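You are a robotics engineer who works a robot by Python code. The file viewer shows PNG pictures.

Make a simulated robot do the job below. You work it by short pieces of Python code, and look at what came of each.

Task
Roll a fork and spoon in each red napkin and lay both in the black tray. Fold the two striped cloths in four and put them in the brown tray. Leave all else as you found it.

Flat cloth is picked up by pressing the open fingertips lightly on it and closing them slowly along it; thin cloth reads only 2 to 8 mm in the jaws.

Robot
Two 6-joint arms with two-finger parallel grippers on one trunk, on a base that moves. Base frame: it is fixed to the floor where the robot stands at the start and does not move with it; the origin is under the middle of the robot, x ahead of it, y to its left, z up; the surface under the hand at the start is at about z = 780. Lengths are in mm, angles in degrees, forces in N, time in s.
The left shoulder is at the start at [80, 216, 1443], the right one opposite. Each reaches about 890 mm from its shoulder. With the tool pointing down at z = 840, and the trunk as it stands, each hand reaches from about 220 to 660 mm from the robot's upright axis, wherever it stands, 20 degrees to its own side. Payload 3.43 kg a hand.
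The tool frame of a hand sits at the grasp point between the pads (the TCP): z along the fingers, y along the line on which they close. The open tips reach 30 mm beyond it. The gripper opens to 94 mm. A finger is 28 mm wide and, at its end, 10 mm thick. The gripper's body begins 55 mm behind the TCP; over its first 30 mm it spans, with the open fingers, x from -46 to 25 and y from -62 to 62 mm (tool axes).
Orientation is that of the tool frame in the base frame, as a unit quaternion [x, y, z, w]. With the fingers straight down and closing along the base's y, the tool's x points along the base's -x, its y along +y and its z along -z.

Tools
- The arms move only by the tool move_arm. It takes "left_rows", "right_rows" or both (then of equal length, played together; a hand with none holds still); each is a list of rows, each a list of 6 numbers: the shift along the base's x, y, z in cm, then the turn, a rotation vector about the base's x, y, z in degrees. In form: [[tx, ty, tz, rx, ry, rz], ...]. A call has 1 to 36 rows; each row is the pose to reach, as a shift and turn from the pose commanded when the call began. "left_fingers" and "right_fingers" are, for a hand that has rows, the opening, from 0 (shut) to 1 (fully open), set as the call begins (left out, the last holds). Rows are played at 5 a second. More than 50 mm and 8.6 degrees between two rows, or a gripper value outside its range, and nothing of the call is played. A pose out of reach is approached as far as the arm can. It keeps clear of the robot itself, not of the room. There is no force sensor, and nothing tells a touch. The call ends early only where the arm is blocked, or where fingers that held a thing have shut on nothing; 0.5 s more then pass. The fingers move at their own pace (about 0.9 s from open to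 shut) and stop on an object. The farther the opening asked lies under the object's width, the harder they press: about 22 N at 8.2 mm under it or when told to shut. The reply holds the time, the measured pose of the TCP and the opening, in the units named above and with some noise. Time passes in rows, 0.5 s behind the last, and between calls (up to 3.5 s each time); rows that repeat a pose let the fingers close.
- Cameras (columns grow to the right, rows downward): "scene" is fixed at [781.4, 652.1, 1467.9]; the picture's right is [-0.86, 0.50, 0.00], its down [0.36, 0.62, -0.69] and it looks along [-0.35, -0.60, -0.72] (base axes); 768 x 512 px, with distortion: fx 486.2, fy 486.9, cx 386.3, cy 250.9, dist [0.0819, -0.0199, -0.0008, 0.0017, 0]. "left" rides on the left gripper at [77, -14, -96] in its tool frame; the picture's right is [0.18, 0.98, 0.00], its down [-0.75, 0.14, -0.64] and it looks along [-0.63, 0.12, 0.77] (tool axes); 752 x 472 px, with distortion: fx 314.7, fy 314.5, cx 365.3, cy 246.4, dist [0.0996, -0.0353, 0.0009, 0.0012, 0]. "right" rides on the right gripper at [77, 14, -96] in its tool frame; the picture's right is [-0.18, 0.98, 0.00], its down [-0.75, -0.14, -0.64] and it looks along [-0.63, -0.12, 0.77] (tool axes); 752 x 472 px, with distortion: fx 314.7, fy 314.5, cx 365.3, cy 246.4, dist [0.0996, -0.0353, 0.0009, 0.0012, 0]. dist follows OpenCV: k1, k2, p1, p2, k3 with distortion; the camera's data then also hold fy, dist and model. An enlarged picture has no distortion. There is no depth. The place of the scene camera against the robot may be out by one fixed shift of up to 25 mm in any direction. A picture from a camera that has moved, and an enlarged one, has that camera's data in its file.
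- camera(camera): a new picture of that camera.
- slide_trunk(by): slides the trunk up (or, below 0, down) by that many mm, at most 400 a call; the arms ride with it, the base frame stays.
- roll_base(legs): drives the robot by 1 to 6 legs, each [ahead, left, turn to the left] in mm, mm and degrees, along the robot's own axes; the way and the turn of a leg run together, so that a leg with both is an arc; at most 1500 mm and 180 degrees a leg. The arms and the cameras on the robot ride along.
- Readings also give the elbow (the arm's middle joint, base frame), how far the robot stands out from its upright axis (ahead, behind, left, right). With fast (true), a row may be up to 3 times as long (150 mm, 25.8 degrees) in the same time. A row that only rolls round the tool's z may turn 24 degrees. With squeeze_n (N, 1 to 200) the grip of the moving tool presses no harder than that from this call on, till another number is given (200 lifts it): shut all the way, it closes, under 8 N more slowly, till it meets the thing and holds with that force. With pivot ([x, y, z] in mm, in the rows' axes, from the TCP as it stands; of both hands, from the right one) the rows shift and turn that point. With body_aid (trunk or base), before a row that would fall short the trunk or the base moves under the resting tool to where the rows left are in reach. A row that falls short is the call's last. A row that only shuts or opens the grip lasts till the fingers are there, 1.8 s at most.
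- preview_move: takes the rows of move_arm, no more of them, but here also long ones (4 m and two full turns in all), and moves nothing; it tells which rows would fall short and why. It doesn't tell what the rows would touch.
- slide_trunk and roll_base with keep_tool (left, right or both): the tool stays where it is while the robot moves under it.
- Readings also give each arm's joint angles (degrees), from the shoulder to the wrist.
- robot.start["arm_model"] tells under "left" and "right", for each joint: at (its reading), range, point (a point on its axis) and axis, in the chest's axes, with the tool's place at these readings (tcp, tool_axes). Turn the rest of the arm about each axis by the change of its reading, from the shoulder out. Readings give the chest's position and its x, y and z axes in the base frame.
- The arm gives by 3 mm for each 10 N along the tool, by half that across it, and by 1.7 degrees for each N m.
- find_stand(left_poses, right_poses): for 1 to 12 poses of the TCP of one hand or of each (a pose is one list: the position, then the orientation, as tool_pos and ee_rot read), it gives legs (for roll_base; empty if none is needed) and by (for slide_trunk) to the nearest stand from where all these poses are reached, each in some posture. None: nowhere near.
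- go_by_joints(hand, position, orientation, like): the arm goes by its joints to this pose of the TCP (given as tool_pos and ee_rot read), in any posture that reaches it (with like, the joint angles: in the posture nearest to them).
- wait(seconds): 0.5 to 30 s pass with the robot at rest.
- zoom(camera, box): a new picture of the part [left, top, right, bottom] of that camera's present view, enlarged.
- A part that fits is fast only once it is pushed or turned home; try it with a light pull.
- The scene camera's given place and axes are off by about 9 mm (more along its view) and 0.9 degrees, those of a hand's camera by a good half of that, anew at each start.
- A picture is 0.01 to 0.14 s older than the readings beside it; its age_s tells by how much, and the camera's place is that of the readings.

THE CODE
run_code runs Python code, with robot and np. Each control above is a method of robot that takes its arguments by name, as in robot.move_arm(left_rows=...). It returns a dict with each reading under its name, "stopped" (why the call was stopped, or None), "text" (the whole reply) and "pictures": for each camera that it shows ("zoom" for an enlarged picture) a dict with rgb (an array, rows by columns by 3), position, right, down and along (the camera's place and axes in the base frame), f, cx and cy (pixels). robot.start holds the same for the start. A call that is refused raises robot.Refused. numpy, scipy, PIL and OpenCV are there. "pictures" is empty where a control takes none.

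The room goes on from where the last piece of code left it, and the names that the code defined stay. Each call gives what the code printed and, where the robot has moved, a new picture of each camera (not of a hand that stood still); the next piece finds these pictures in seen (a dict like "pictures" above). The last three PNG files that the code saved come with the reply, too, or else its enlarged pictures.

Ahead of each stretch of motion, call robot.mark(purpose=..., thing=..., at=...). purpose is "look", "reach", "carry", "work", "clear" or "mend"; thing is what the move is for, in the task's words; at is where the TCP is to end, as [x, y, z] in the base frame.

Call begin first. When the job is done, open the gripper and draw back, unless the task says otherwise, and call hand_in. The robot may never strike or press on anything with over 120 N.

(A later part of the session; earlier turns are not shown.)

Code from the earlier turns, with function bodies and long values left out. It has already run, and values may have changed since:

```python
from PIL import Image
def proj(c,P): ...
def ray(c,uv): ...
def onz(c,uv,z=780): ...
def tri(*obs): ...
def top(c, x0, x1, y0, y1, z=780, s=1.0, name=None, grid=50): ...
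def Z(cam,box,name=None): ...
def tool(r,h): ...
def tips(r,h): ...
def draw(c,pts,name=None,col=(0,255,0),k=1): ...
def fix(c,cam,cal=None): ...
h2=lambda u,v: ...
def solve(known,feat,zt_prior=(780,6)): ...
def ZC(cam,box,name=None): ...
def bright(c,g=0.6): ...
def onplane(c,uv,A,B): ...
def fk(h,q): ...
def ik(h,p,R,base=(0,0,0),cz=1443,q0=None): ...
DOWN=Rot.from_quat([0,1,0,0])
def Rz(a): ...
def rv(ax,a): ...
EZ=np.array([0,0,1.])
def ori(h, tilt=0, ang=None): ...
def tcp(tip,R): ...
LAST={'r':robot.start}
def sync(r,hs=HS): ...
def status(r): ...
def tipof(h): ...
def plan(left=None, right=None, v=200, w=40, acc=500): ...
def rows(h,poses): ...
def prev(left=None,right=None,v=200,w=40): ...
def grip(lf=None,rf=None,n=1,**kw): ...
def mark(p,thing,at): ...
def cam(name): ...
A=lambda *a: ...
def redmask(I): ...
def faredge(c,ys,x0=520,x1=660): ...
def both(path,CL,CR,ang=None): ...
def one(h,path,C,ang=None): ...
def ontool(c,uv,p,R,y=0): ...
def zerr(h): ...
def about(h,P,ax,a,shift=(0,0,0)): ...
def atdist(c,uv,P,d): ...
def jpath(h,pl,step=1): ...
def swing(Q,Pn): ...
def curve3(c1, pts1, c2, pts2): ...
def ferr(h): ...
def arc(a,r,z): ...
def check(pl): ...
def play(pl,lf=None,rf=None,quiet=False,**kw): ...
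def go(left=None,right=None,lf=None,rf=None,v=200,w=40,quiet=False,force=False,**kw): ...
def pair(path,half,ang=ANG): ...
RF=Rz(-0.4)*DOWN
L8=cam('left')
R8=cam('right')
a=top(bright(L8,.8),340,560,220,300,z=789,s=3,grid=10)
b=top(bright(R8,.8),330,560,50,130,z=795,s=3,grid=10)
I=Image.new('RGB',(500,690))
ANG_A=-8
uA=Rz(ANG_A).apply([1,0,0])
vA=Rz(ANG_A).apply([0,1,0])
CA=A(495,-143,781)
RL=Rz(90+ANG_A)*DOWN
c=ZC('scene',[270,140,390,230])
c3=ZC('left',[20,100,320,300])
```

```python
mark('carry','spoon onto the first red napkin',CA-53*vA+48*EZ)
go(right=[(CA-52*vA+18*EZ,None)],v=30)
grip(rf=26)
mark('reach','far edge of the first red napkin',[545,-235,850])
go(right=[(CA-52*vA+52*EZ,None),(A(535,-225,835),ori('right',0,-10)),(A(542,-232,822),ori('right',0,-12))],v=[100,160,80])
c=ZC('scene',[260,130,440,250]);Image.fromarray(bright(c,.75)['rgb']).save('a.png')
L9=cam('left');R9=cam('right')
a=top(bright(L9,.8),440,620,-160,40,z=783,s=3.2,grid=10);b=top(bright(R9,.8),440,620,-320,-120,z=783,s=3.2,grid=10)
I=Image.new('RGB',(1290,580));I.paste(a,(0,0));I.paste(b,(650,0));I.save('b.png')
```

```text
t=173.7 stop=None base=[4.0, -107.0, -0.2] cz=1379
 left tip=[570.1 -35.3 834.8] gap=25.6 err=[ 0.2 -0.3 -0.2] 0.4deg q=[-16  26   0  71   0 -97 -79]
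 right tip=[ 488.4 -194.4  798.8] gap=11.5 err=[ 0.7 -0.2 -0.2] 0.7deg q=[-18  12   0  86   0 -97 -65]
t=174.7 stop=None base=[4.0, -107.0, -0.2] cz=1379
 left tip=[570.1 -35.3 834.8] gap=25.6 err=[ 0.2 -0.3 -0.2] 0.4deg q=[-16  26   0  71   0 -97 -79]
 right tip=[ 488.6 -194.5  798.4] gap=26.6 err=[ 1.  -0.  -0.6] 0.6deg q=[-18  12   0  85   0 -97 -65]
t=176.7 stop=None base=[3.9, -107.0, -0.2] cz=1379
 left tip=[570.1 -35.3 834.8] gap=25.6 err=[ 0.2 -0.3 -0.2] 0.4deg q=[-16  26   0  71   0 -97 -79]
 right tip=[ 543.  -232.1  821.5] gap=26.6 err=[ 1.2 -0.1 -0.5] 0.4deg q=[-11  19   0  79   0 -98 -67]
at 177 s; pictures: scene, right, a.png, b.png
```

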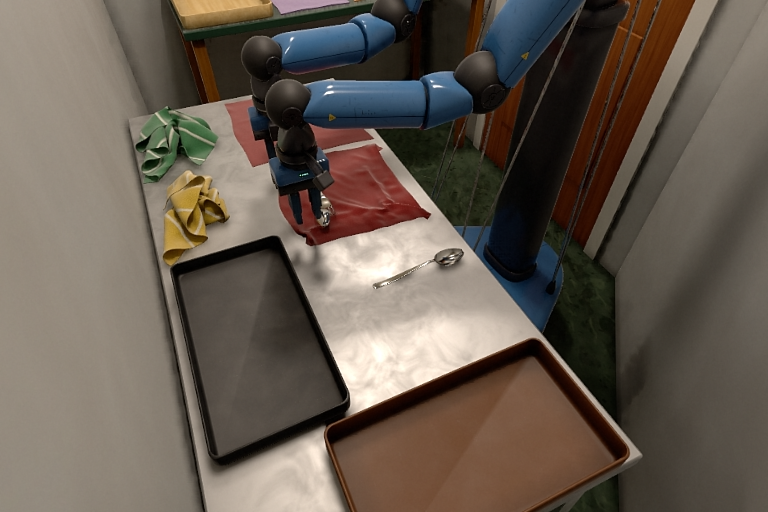

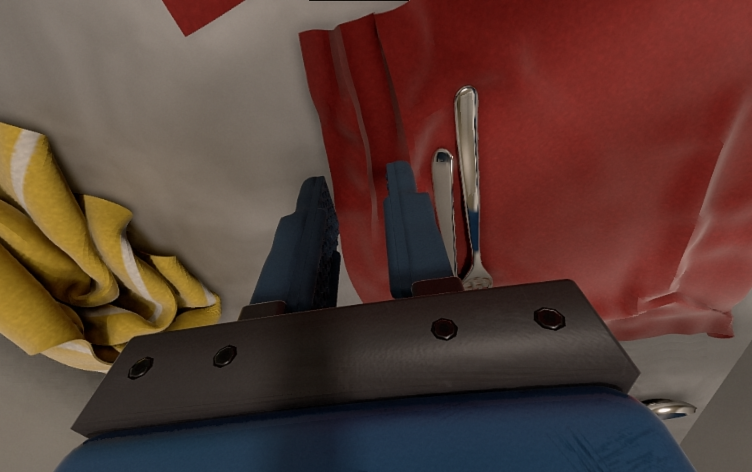

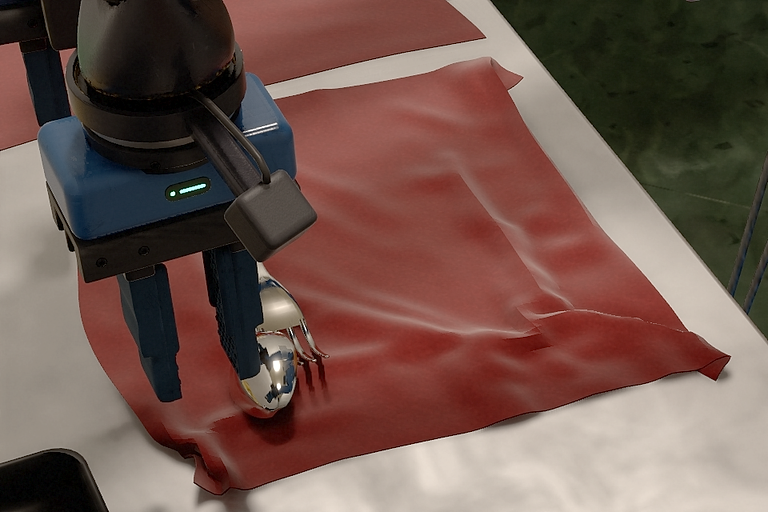

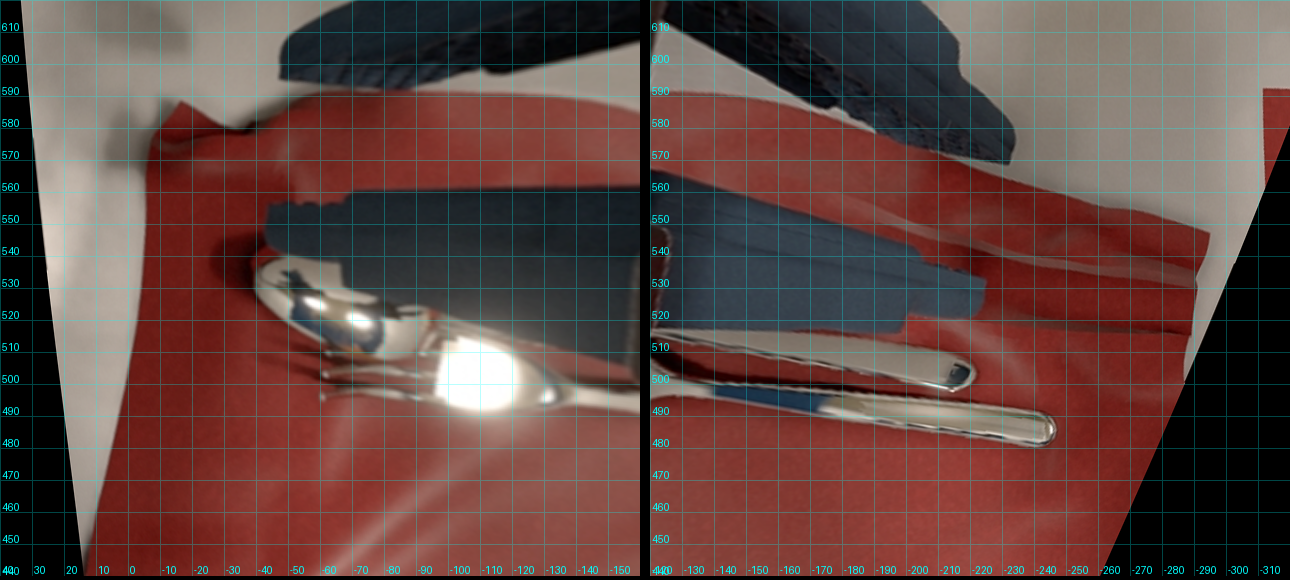

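```python
mark('reach','far edge of the first red napkin',[578,-62,811])
PL=A(578,-62,781);PR=A(547.5,-240,781)
go(left=[(PL+[0,2,28],ori('left',0,-4)),(PL+9*EZ,None),(PL-0.4*EZ,None)],right=[(PR+26*EZ,ori('right',0,-13)),(PR+9*EZ,None),(PR-0.4*EZ,None)],lf=22,rf=22,v=[100,80,25])
assert max(zerr('left'),zerr('right'))<2.8
mark('work','pinch the edge of the first red napkin',PL+30*EZ)
grip(lf=0,rf=0,squeeze_n=15)
assert min(LAST['r']['left_finger_gap'],LAST['r']['right_finger_gap'])>0.8
mark('work','fold the first red napkin over fork and spoon',PL-98*uA+62*EZ)
path=[(-8,22,3),(-34,40,12),(-68,43,24),(-98,35,32)]
go(**both(path,PL,PR,-9.5),v=70,squeeze_n=200)
c=ZC('scene',[270,135,435,255]);Image.fromarray(bright(c,.75)['rgb']).save('a.png')
```

```text
t=178.5 stop=None base=[4.0, -107.0, -0.2] cz=1379
 left tip=[578.  -62.4 781.4] gap=21.8 err=[ 0.  -0.4  0.8] 0.3deg q=[-19  30   0  55   0 -85 -75]
 right tip=[ 548.2 -240.1  781.1] gap=21.4 err=[ 0.9 -0.1  0.5] 0.5deg q=[-10  20   0  70   0 -91 -67]
t=180.8 stop=None base=[4.0, -107.0, -0.2] cz=1379
 left tip=[577.9 -62.7 781.4] gap=1.9 err=[-0.1 -0.7  0.8] 0.3deg q=[-19  30   0  54   0 -85 -75]
 right tip=[ 548.1 -240.1  781.1] gap=1.9 err=[ 0.6 -0.1  0.5] 0.4deg q=[-10  20   0  71   0 -90 -67]
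t=183.8 stop=None base=[4.0, -107.0, -0.2] cz=1379
 left tip=[481.6 -46.1 815.7] gap=1.9 err=[ 0.2 -0.2 -0.2] 0.1deg q=[-25  -8   0 104  -9 -66 -73]
 right tip=[ 451.3 -223.8  815.6] gap=1.9 err=[ 0.6  0.1 -0.3] 0.5deg q=[-26 -12   0 109 -19 -71 -52]
at 184 s; pictures: scene, right, left, a.png
```

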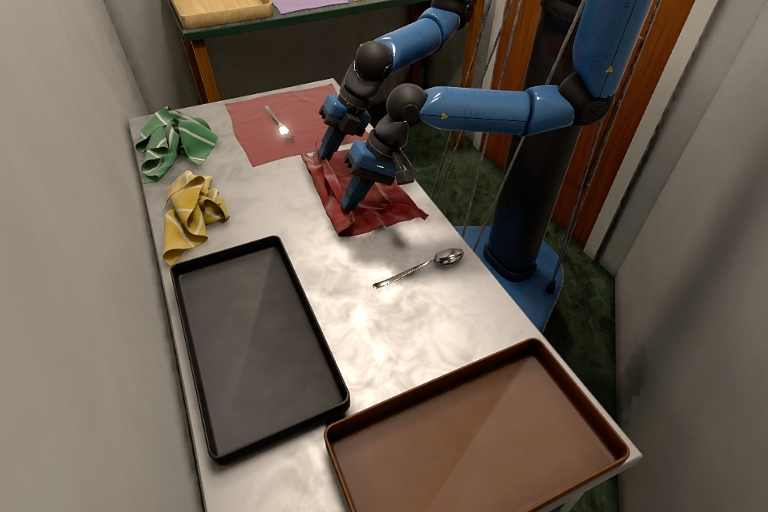

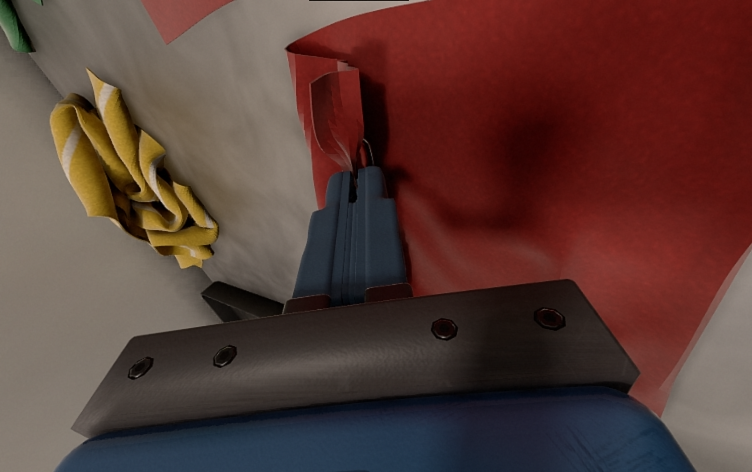

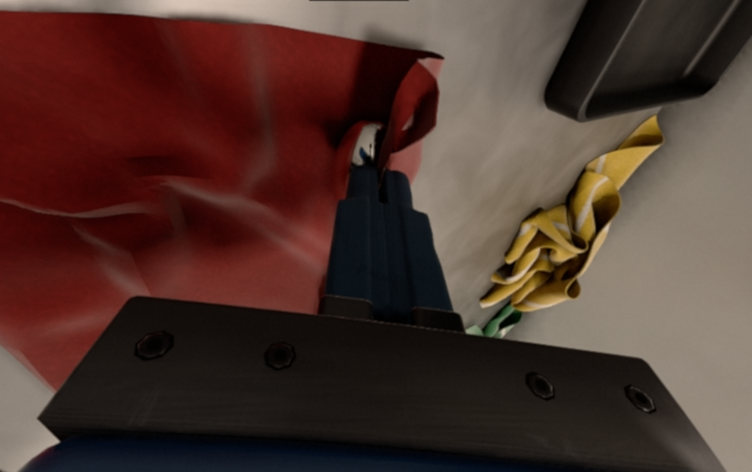

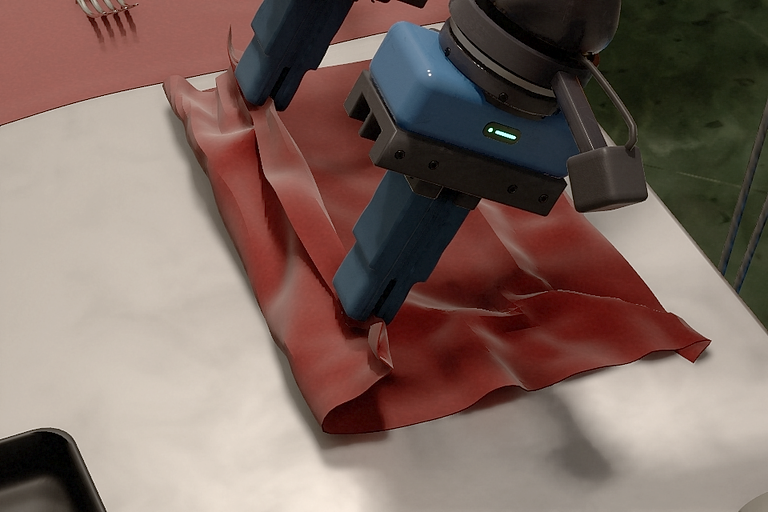

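```python
c3=ZC('left',[280,35,500,200]);Image.fromarray(bright(c3,.65)['rgb']).save('a.png')
c4=ZC('right',[260,30,460,190]);Image.fromarray(bright(c4,.65)['rgb']).save('b.png')
L9=cam('left');R9=cam('right')
for z in (785,795,805): print(z,onz(L9,[(352,128),(343,165),(380,125)],z).tolist(),onz(R9,[(366,140),(373,165)],z).tolist())
print(onz(c,[(322,428),(270,325),(222,215),(165,85)],790))
```

```text
785 [[487.0, -28.3, 785.0], [482.1, -45.9, 785.0], [502.5, -30.0, 785.0]] [[464.0, -238.6, 785.0], [464.8, -224.7, 785.0]]
795 [[481.2, -23.0, 795.0], [476.8, -39.1, 795.0], [495.5, -24.5, 795.0]] [[456.1, -242.2, 795.0], [456.9, -229.3, 795.0]]
805 [[475.5, -17.7, 805.0], [471.4, -32.4, 805.0], [488.4, -19.1, 805.0]] [[448.3, -245.7, 805.0], [449.0, -233.9, 805.0]]
[[ 522.2   -4.   790. ]
 [ 512.9  -80.8  790. ]
 [ 498.5 -170.1  790. ]
 [ 479.3 -290.   790. ]]
at 184 s; pictures: a.png, b.png
```

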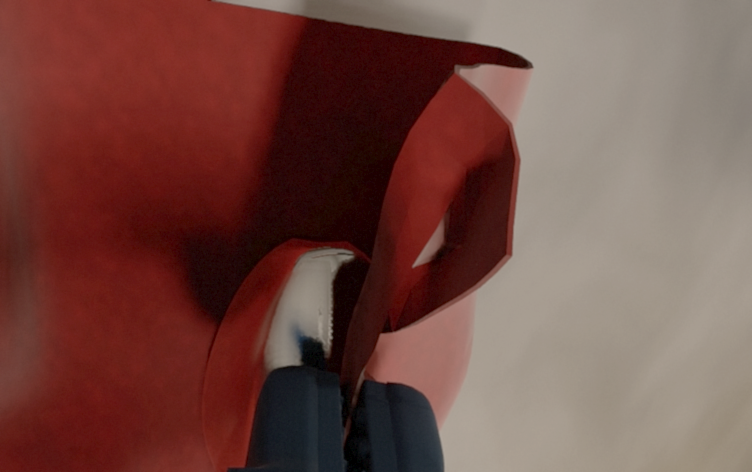

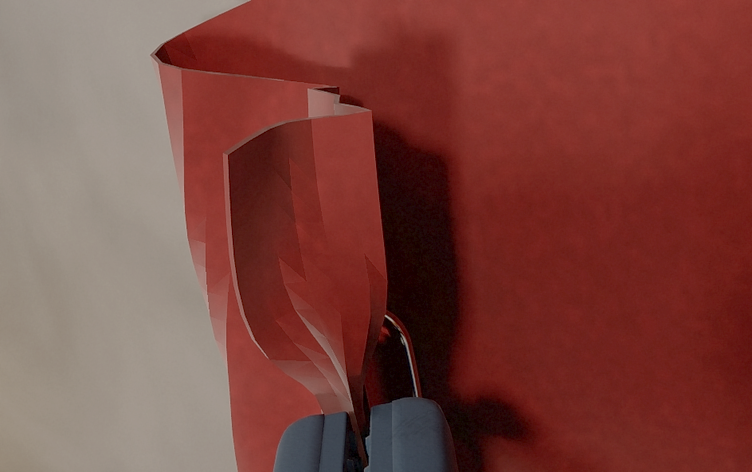

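```python
mark('work','fold the first red napkin over fork and spoon',[455,-44,830])
go(left=[(A(471,-44.5,806),None)],right=[(A(447,-223,799),None)],v=45)
grip(lf=20,rf=20)
mark('reach','near edge of the first red napkin',[352,-25,850])
go(left=[(A(456,-42,814),None),(A(415,-36,838),ori('left',16,-8)),(A(356,-26,822),ori('left',0,-8))],
   right=[(A(432,-221,808),None),(A(392,-215,836),ori('right',16,-8)),(A(332,-205,822),ori('right',0,-8))],v=[80,150,130])
c=ZC('scene',[270,135,450,255]);Image.fromarray(bright(c,.75)['rgb']).save('a.png')
L9=cam('left');R9=cam('right')
a=top(bright(L9,.8),280,540,-160,40,z=783,s=3,grid=10);b=top(bright(R9,.8),280,540,-320,-120,z=783,s=3,grid=10)
I=Image.new('RGB',(1210,780));I.paste(a,(0,0));I.paste(b,(610,0));I.save('b.png')
```

```text
t=184.8 stop=None base=[4.0, -107.0, -0.2] cz=1379
 left tip=[470.8 -45.2 805.9] gap=1.9 err=[-0.1 -0.6 -0. ] 0.1deg q=[-26  -9   0 104  -9 -64 -72]
 right tip=[ 447.3 -223.3  798.5] gap=1.9 err=[ 0.5 -0.2 -0.4] 0.5deg q=[-27 -13   0 106 -20 -68 -51]
t=185.6 stop=None base=[4.0, -107.0, -0.2] cz=1379
 left tip=[471.4 -44.3 805.7] gap=19.9 err=[ 0.5  0.3 -0.2] 0.1deg q=[-26  -9   0 104  -9 -64 -72]
 right tip=[ 447.5 -223.3  798.3] gap=19.9 err=[ 0.7 -0.2 -0.6] 0.5deg q=[-27 -13   0 106 -20 -68 -51]
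t=187.9 stop=None base=[4.0, -107.0, -0.2] cz=1379
 left tip=[356.1 -26.1 822.3] gap=19.9 err=[-0.1 -0.1  0.3] 0.3deg q=[ -26   -8    0  112    0 -104  -72]
 right tip=[ 332.6 -205.3  821.7] gap=19.9 err=[ 0.6 -0.3 -0.3] 0.3deg q=[ -25  -12    0  116    0 -104  -57]
at 188 s; pictures: scene, right, left, a.png, b.png
```

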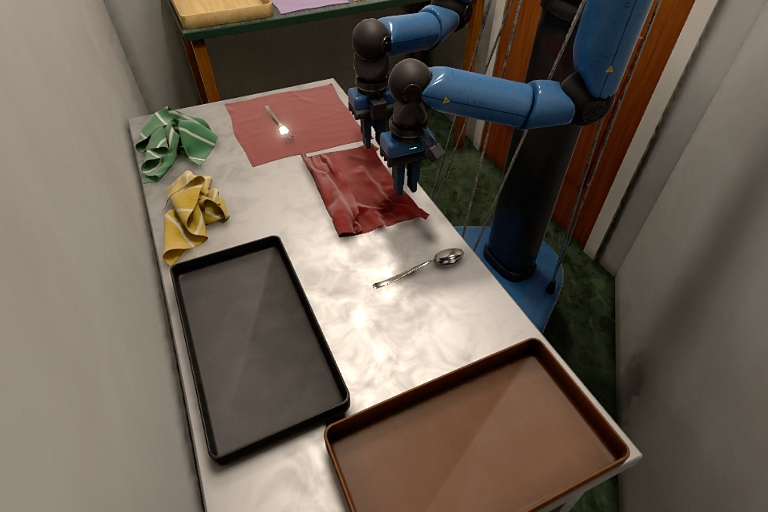

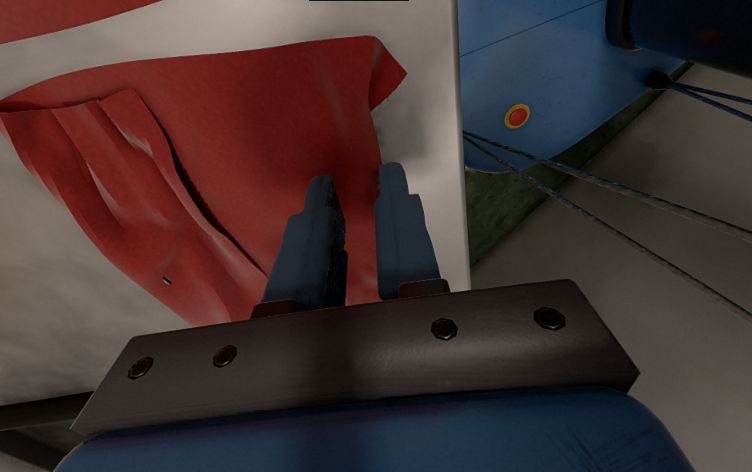

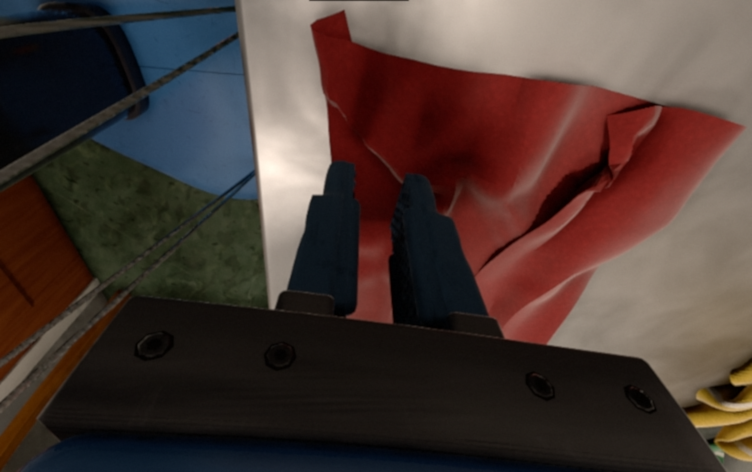

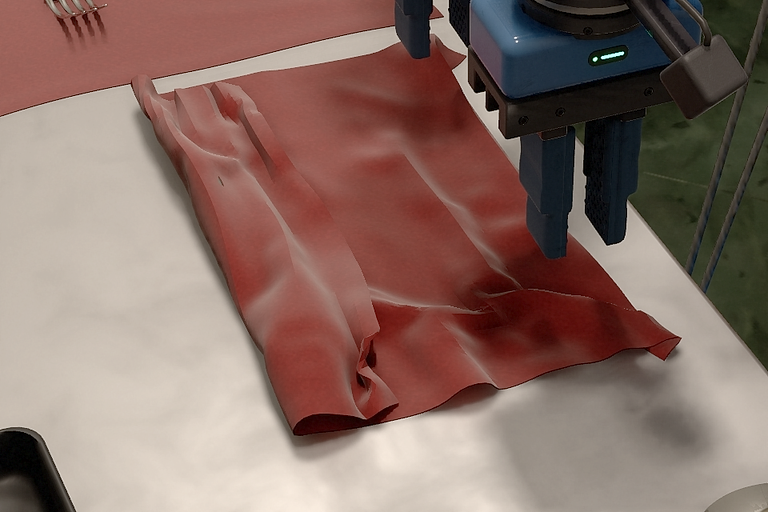

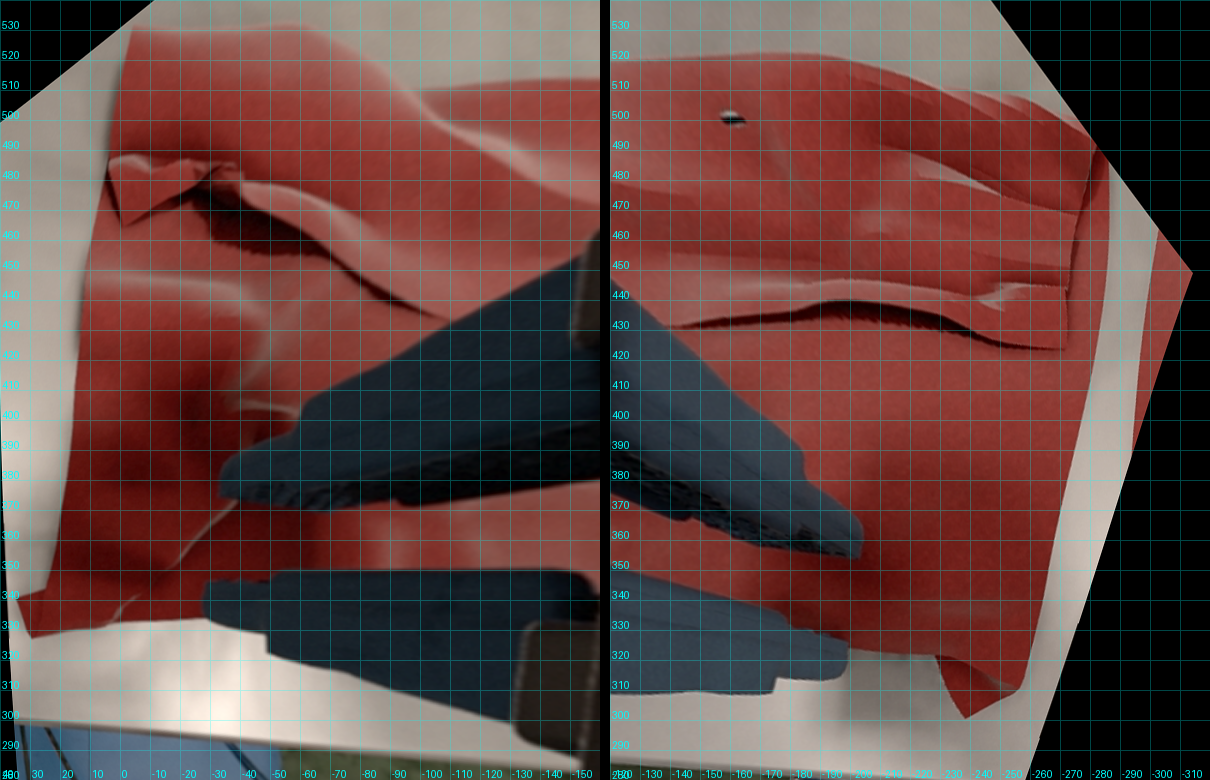

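```python
mark('reach','near edge of the first red napkin',[348,-30,811])
PL=A(348.5,-30,781);PR=A(336,-203,781)
go(left=[(PL+10*EZ,ori('left',0,-4)),(PL-0.2*EZ,None)],right=[(PR+10*EZ,ori('right',0,-6)),(PR-0.2*EZ,None)],lf=23,rf=23,v=[80,25])
assert max(zerr('left'),zerr('right'))<3
mark('work','pinch the edge of the first red napkin',PL+30*EZ)
grip(lf=0,rf=0,squeeze_n=15)
assert min(LAST['r']['left_finger_gap'],LAST['r']['right_finger_gap'])>0.8
mark('work','roll the first red napkin',PL+205*uA+42*EZ)
path=[(10,34,0),(50,82,-2),(115,102,-5),(168,72,-8),(197,32,-11),(205,13,-12)]
W=both(path,PL,PR,-7)
W['right']=[(t-k*uA,R_) for (t,R_),k in zip(W['right'],(0,0,1,3,5,6))]
go(**W,v=[100,130,130,110,80,60],squeeze_n=200)
c=ZC('scene',[260,130,425,250]);Image.fromarray(bright(c,.75)['rgb']).save('a.png')
```

```text
t=189.5 stop=None base=[4.0, -107.0, -0.2] cz=1379
 left tip=[349.  -30.3 781.7] gap=22.9 err=[ 0.4 -0.3  0.9] 0.3deg q=[-27  -9   0 106   0 -97 -67]
 right tip=[ 336.3 -203.1  781.3] gap=22.9 err=[ 0.5 -0.1  0.5] 0.5deg q=[-25 -11   0 108   0 -97 -59]
t=191.3 stop=None base=[4.0, -107.0, -0.2] cz=1379
 left tip=[348.9 -30.8 781.9] gap=1.8 err=[ 0.2 -0.7  1.1] 0.4deg q=[-27  -9   0 106   0 -97 -67]
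 right tip=[ 336.9 -202.9  781.4] gap=2.9 err=[1.  0.1 0.6] 0.4deg q=[-25 -11   0 108   0 -97 -59]
left hand would fall short: row 8 (row 8: joint 5 at its end (1 is at the shoulder); short by 22.0 mm and 1.0 degrees; another posture of the arm reaches the last pose; with body_aid the robot looks for a place from which the rows are in reach)
right hand would fall short: row 7, 8, 9 (row 7: joint 5 at its end (1 is at the shoulder); short by 8.0 mm and 1.0 degrees; another posture of the arm reaches the last pose; with body_aid the robot looks for a place from which the rows are in reach)
Traceback (most recent call last):
  File "code83", line 13, in <module>
    go(**W,v=[100,130,130,110,80,60],squeeze_n=200)
    ~~^^^^^^^^^^^^^^^^^^^^^^^^^^^^^^^^^^^^^^^^^^^^^
  File "code65", line 26, in go
    if not ok: print(t);raise RuntimeError('not in reach; nothing moved')
                        ^^^^^^^^^^^^^^^^^^^^^^^^^^^^^^^^^^^^^^^^^^^^^^^^^
RuntimeError: not in reach; nothing moved
at 191 s; pictures: scene, right, left
```

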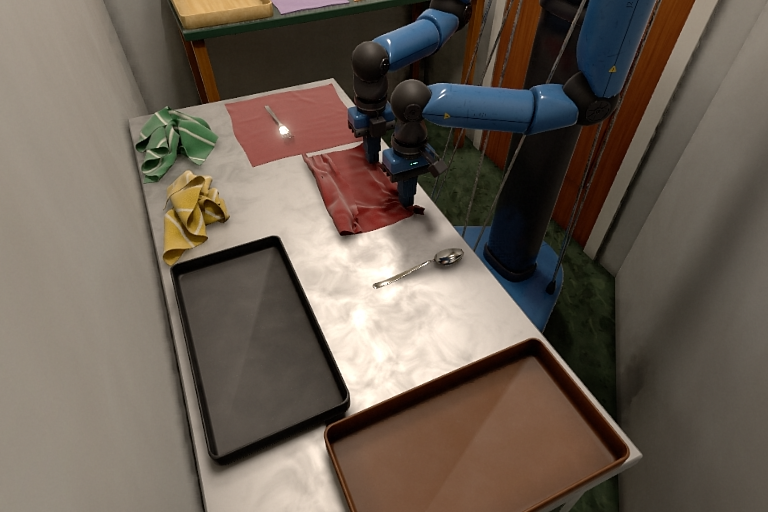

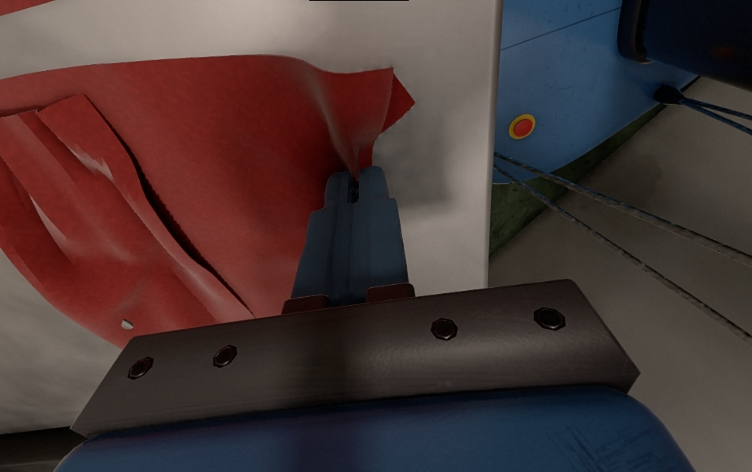

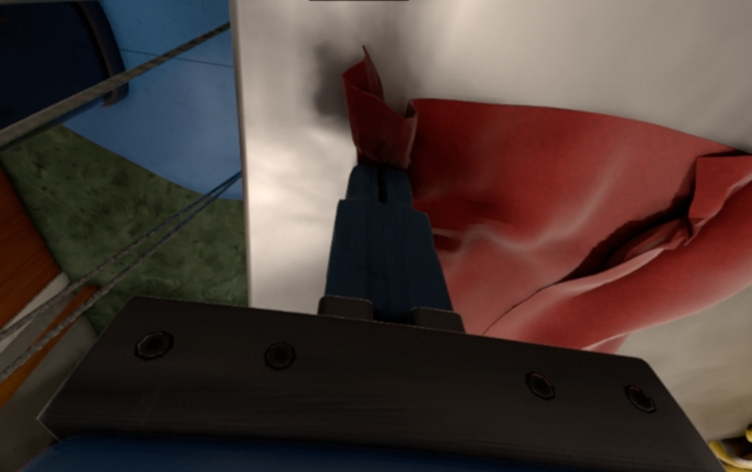

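```python
mark('work','roll the first red napkin',PL+205*uA+42*EZ)
path=[(10,34,2),(50,80,5),(115,98,4),(168,70,-2),(197,32,-9),(205,13,-12)]
W=both(path,PL,PR,-7)
W['right']=[(t-k*uA,R_) for (t,R_),k in zip(W['right'],(0,0,1,3,5,6))]
go(**W,v=[100,130,130,110,80,60],squeeze_n=200)
c=ZC('scene',[260,130,425,250]);Image.fromarray(bright(c,.75)['rgb']).save('a.png')
```

```text
t=195.2 stop=None base=[4.0, -107.0, -0.2] cz=1379
 left tip=[552.4 -55.2 793.8] gap=1.6 err=[ 0.2 -0.3 -0.1] 0.4deg q=[-18  34   0  49   2 -94 -79]
 right tip=[ 534.3 -227.5  793. ] gap=2.2 err=[ 0.7 -0.3 -0.9] 0.3deg q=[ -10   26    0   62    4 -100  -73]
at 195 s; pictures: scene, right, left, a.png
```

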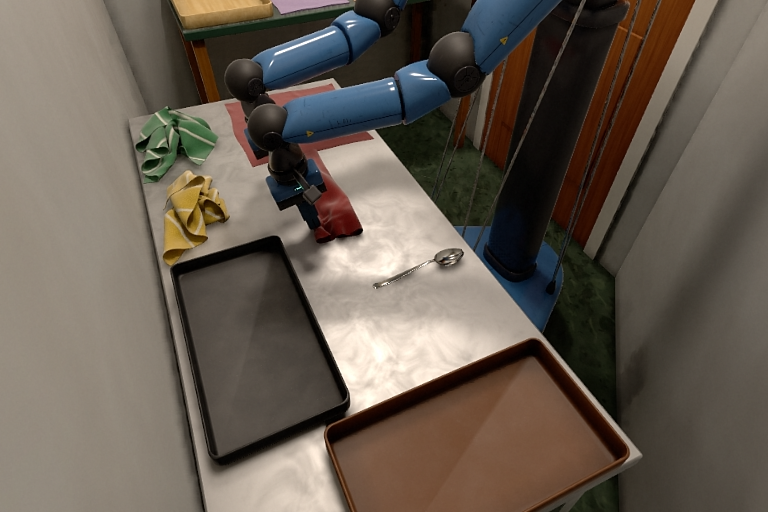

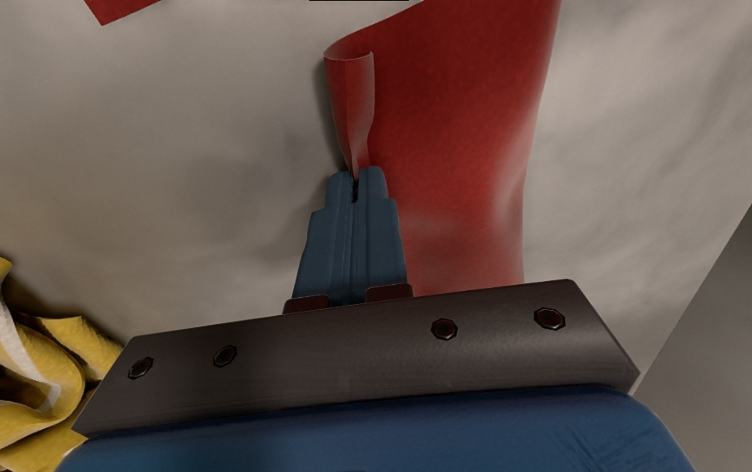

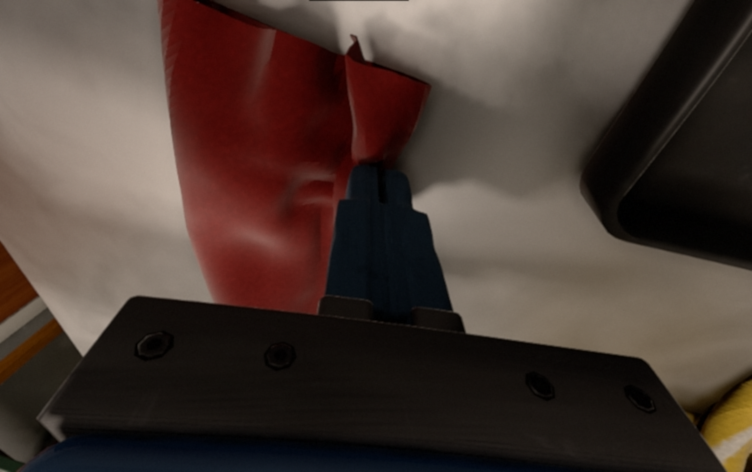

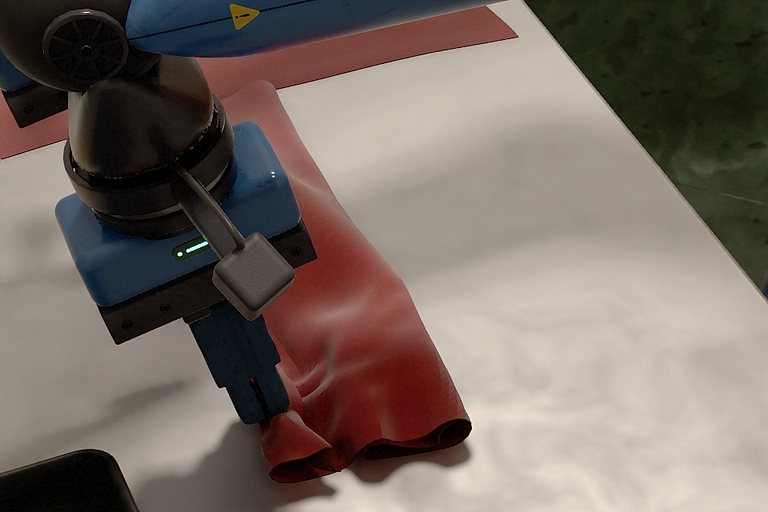

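```python
L9=cam('left');R9=cam('right')
a=top(bright(L9,.7),420,600,-160,40,z=795,s=3,grid=10);b=top(bright(R9,.8),420,600,-320,-120,z=795,s=3,grid=10)
I=Image.new('RGB',(1210,540));I.paste(a,(0,0));I.paste(b,(610,0));I.save('b.png')
c2=ZC('scene',[305,200,375,250]);Image.fromarray(bright(c2,.6)['rgb']).save('a.png')
print(onz(c,[(470,425),(405,283),(335,200),(275,85)],793))
```

```text
[[ 473.7    8.2  793. ]
 [ 454.   -98.2  793. ]
 [ 455.6 -176.1  793. ]
 [ 440.1 -286.2  793. ]]
at 195 s; pictures: b.png, a.png
```

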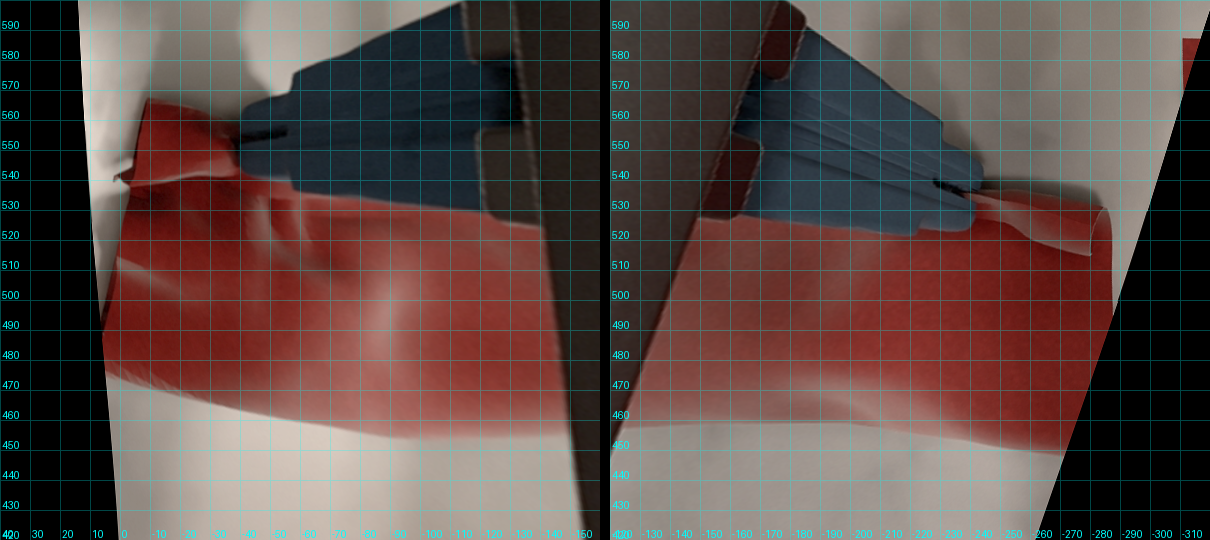

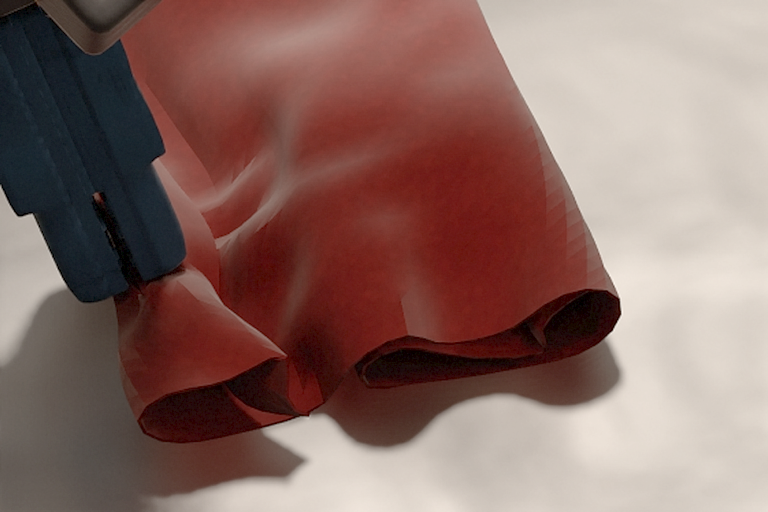

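```python
mark('work','roll the first red napkin',[580,-58,822])
go(left=[(tipof('left')+24*uA-3*EZ,None)],right=[(tipof('right')+8*uA-4*EZ,None)],v=40)
c2=ZC('scene',[290,185,385,255]);Image.fromarray(bright(c2,.6)['rgb']).save('a.png')
L9=cam('left');R9=cam('right')
a=top(bright(L9,.7),420,600,-160,40,z=795,s=3,grid=10);b=top(bright(R9,.8),420,600,-320,-120,z=795,s=3,grid=10)
I=Image.new('RGB',(1210,540));I.paste(a,(0,0));I.paste(b,(610,0));I.save('b.png')
```

```text
t=196.9 stop=None base=[4.0, -107.0, -0.2] cz=1379
 left tip=[576.2 -58.4 791. ] gap=1.6 err=[ 0.3 -0.1  0.1] 0.4deg q=[-17  42   0  34   2 -88 -80]
 right tip=[ 542.1 -228.1  789.7] gap=2.2 err=[ 0.6  0.2 -0.2] 0.4deg q=[-10  28   0  58   4 -98 -73]
at 197 s; pictures: scene, right, left, a.png, b.png
```

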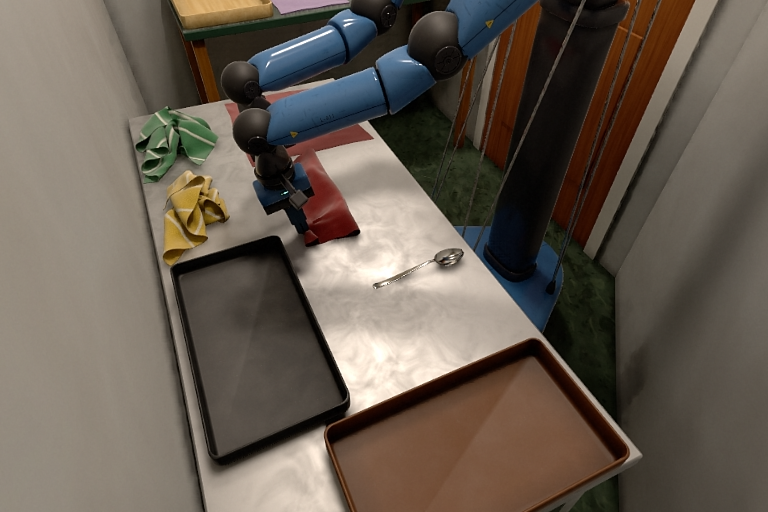

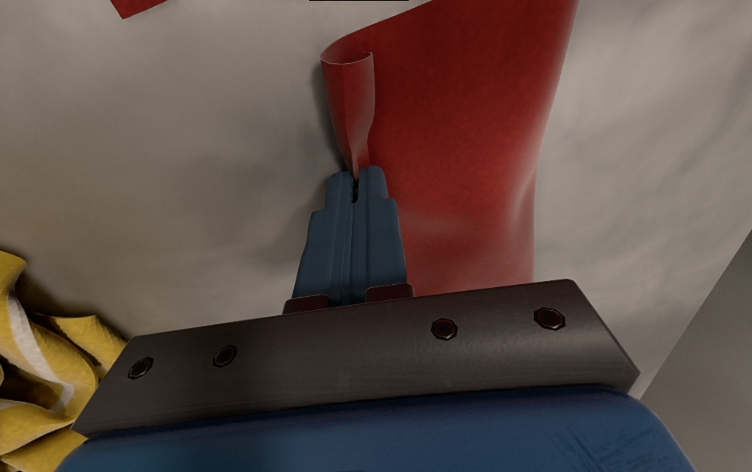

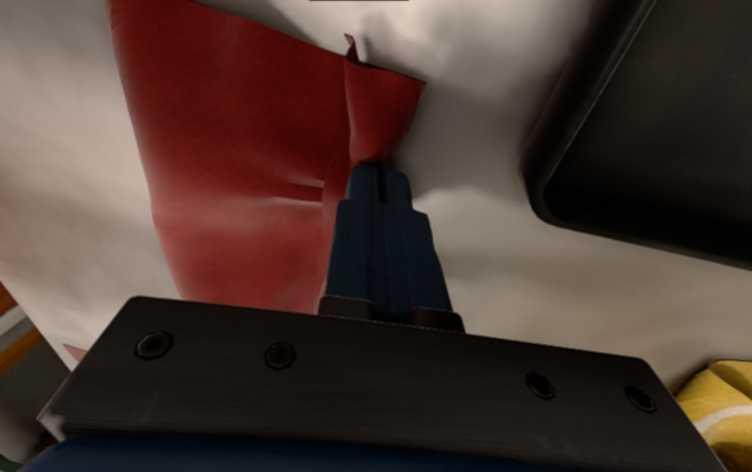

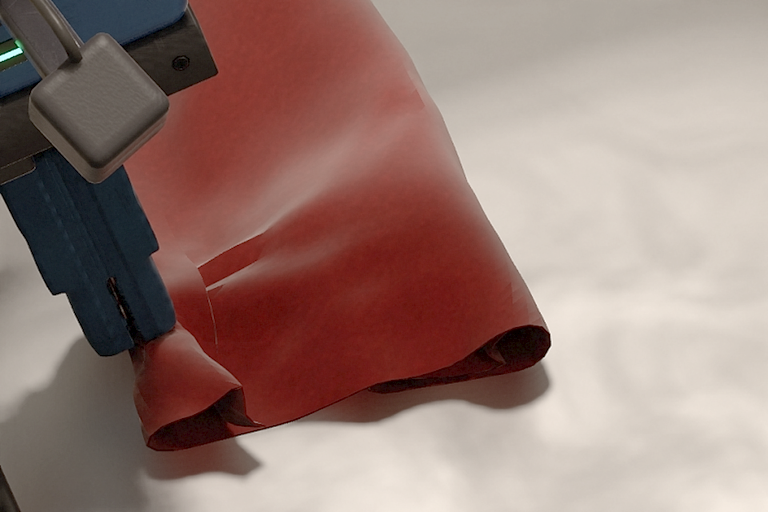

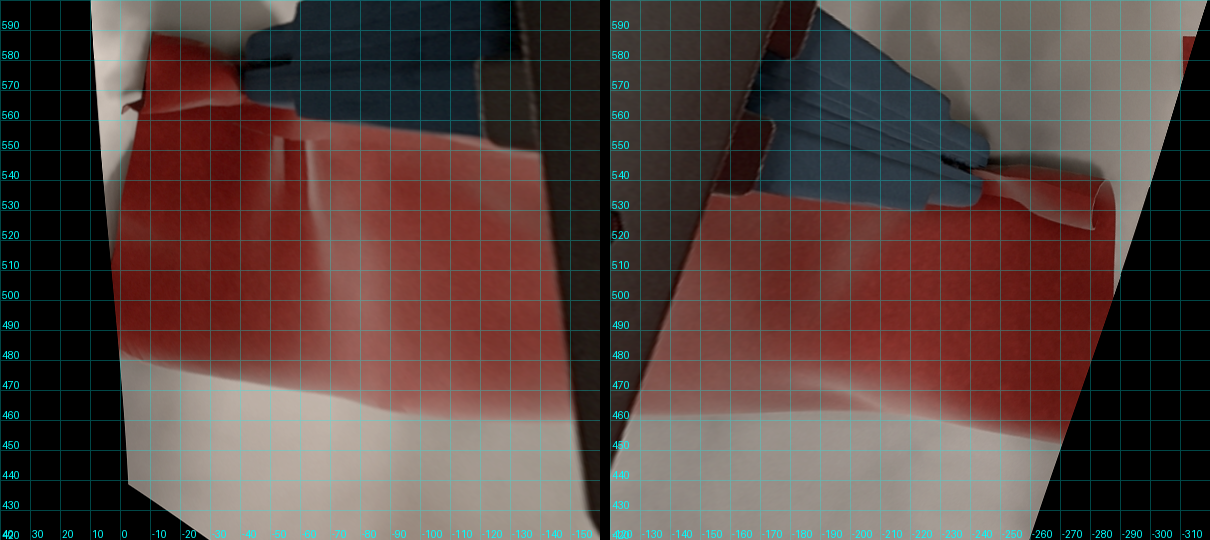

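```python
mark('clear','first red napkin',[595,-60,850])
grip(lf=16,rf=16)
tl=tipof('left');tr=tipof('right')
go(left=[(tl+14*uA-3*EZ,ori('left',-6,-7)),(tl+26*uA+2*EZ,ori('left',-2,-7)),(tl+22*uA+40*EZ,ori('left',0,-7)),(A(520,5,850),None)],
   right=[(tr+14*uA-3*EZ,ori('right',-6,-7)),(tr+26*uA+2*EZ,ori('right',-2,-7)),(tr+22*uA+40*EZ,ori('right',0,-7)),(A(485,-280,850),None)],v=[60,60,120,170])
c=ZC('scene',[260,130,410,255]);Image.fromarray(bright(c,.7)['rgb']).save('a.png')
L9=cam('left');R9=cam('right')
a=top(bright(L9,.7),420,620,-160,40,z=788,s=3,grid=10);b=top(bright(R9,.8),420,620,-320,-120,z=788,s=3,grid=10)
I=Image.new('RGB',(1210,600));I.paste(a,(0,0));I.paste(b,(610,0));I.save('b.png')
```

```text
t=197.6 stop=None base=[4.0, -107.0, -0.2] cz=1379
 left tip=[576.4 -58.4 790.7] gap=15.8 err=[ 0.5 -0.1 -0.2] 0.4deg q=[-17  42   0  34   2 -87 -80]
 right tip=[ 542.3 -228.2  789.5] gap=16.3 err=[ 1.   0.  -0.5] 0.4deg q=[-10  28   0  58   4 -98 -73]
t=200.2 stop=None base=[4.0, -107.0, -0.2] cz=1379
 left tip=[520.3   5.  849.4] gap=15.8 err=[ 0.3 -0.1 -0.6] 0.2deg q=[ -13   16    0   89    0 -105  -84]
 right tip=[ 485.7 -280.6  849.7] gap=16.3 err=[ 0.9 -0.7 -0.3] 0.5deg q=[  -6    9    0   98    0 -107  -77]
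at 200 s; pictures: scene, right, left, a.png, b.png
```

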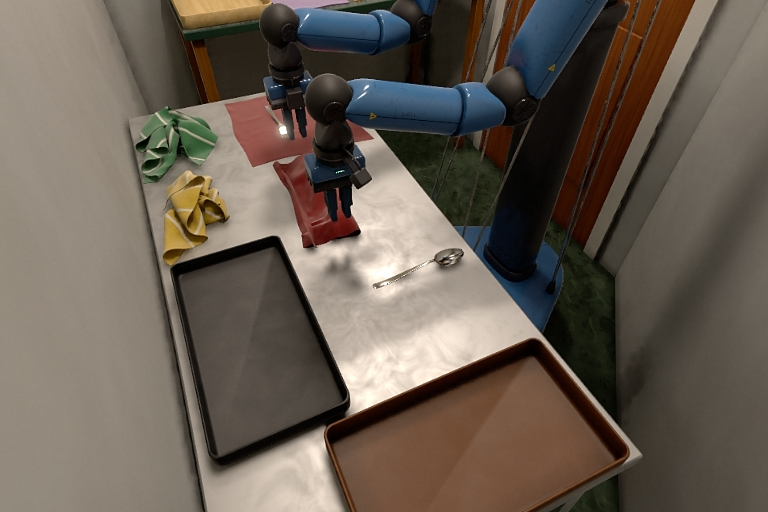

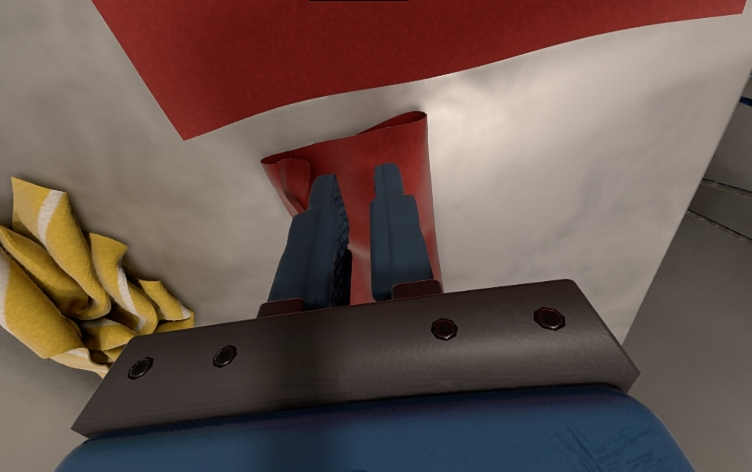

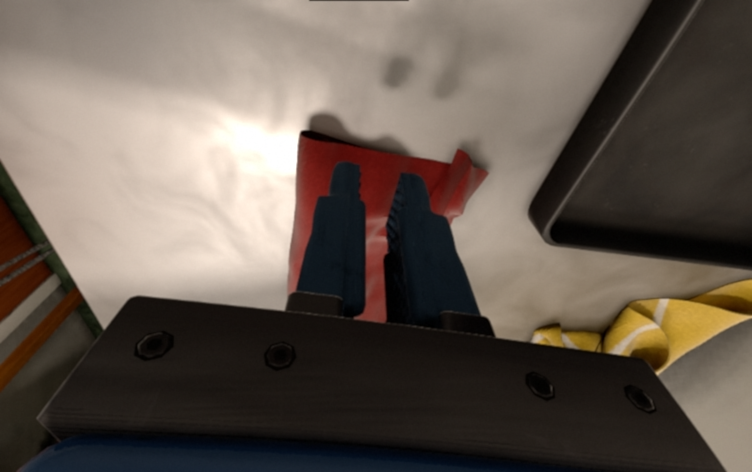

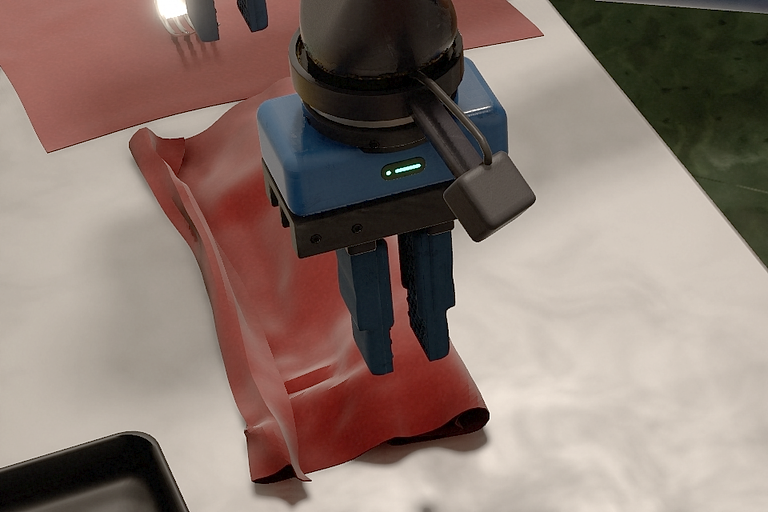

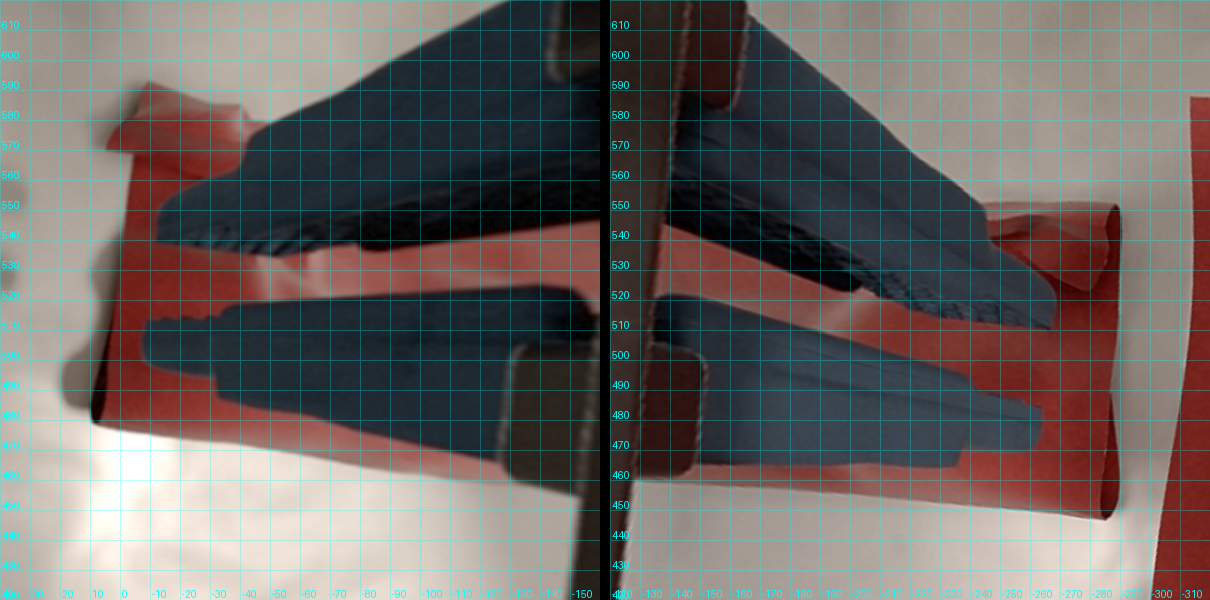

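```python
mark('reach','ends of the first red napkin',[520,-4,813])
PL=A(520,-4,781);PR=A(485.5,-273,781)
go(left=[(PL+26*EZ,ori('left',-4,-7)),(PL+12*EZ,None),(PL+0.8*EZ,None)],right=[(PR+26*EZ,ori('right',-4,-7)),(PR+12*EZ,None),(PR+0.8*EZ,None)],lf=32,rf=32,v=[110,70,25])
c=ZC('scene',[260,130,410,255]);Image.fromarray(bright(c,.7)['rgb']).save('a.png')
```

```text
t=202.3 stop=None base=[4.0, -107.0, -0.2] cz=1379
 left tip=[520.4  -4.1 783. ] gap=31.6 err=[ 0.3 -0.1  1.2] 0.2deg q=[-14  19   0  72   0 -95 -83]
 right tip=[ 486.2 -273.1  782.8] gap=32.2 err=[ 0.6 -0.   1. ] 0.3deg q=[ -7  11   0  83   1 -98 -76]
at 202 s; pictures: scene, right, left, a.png
```

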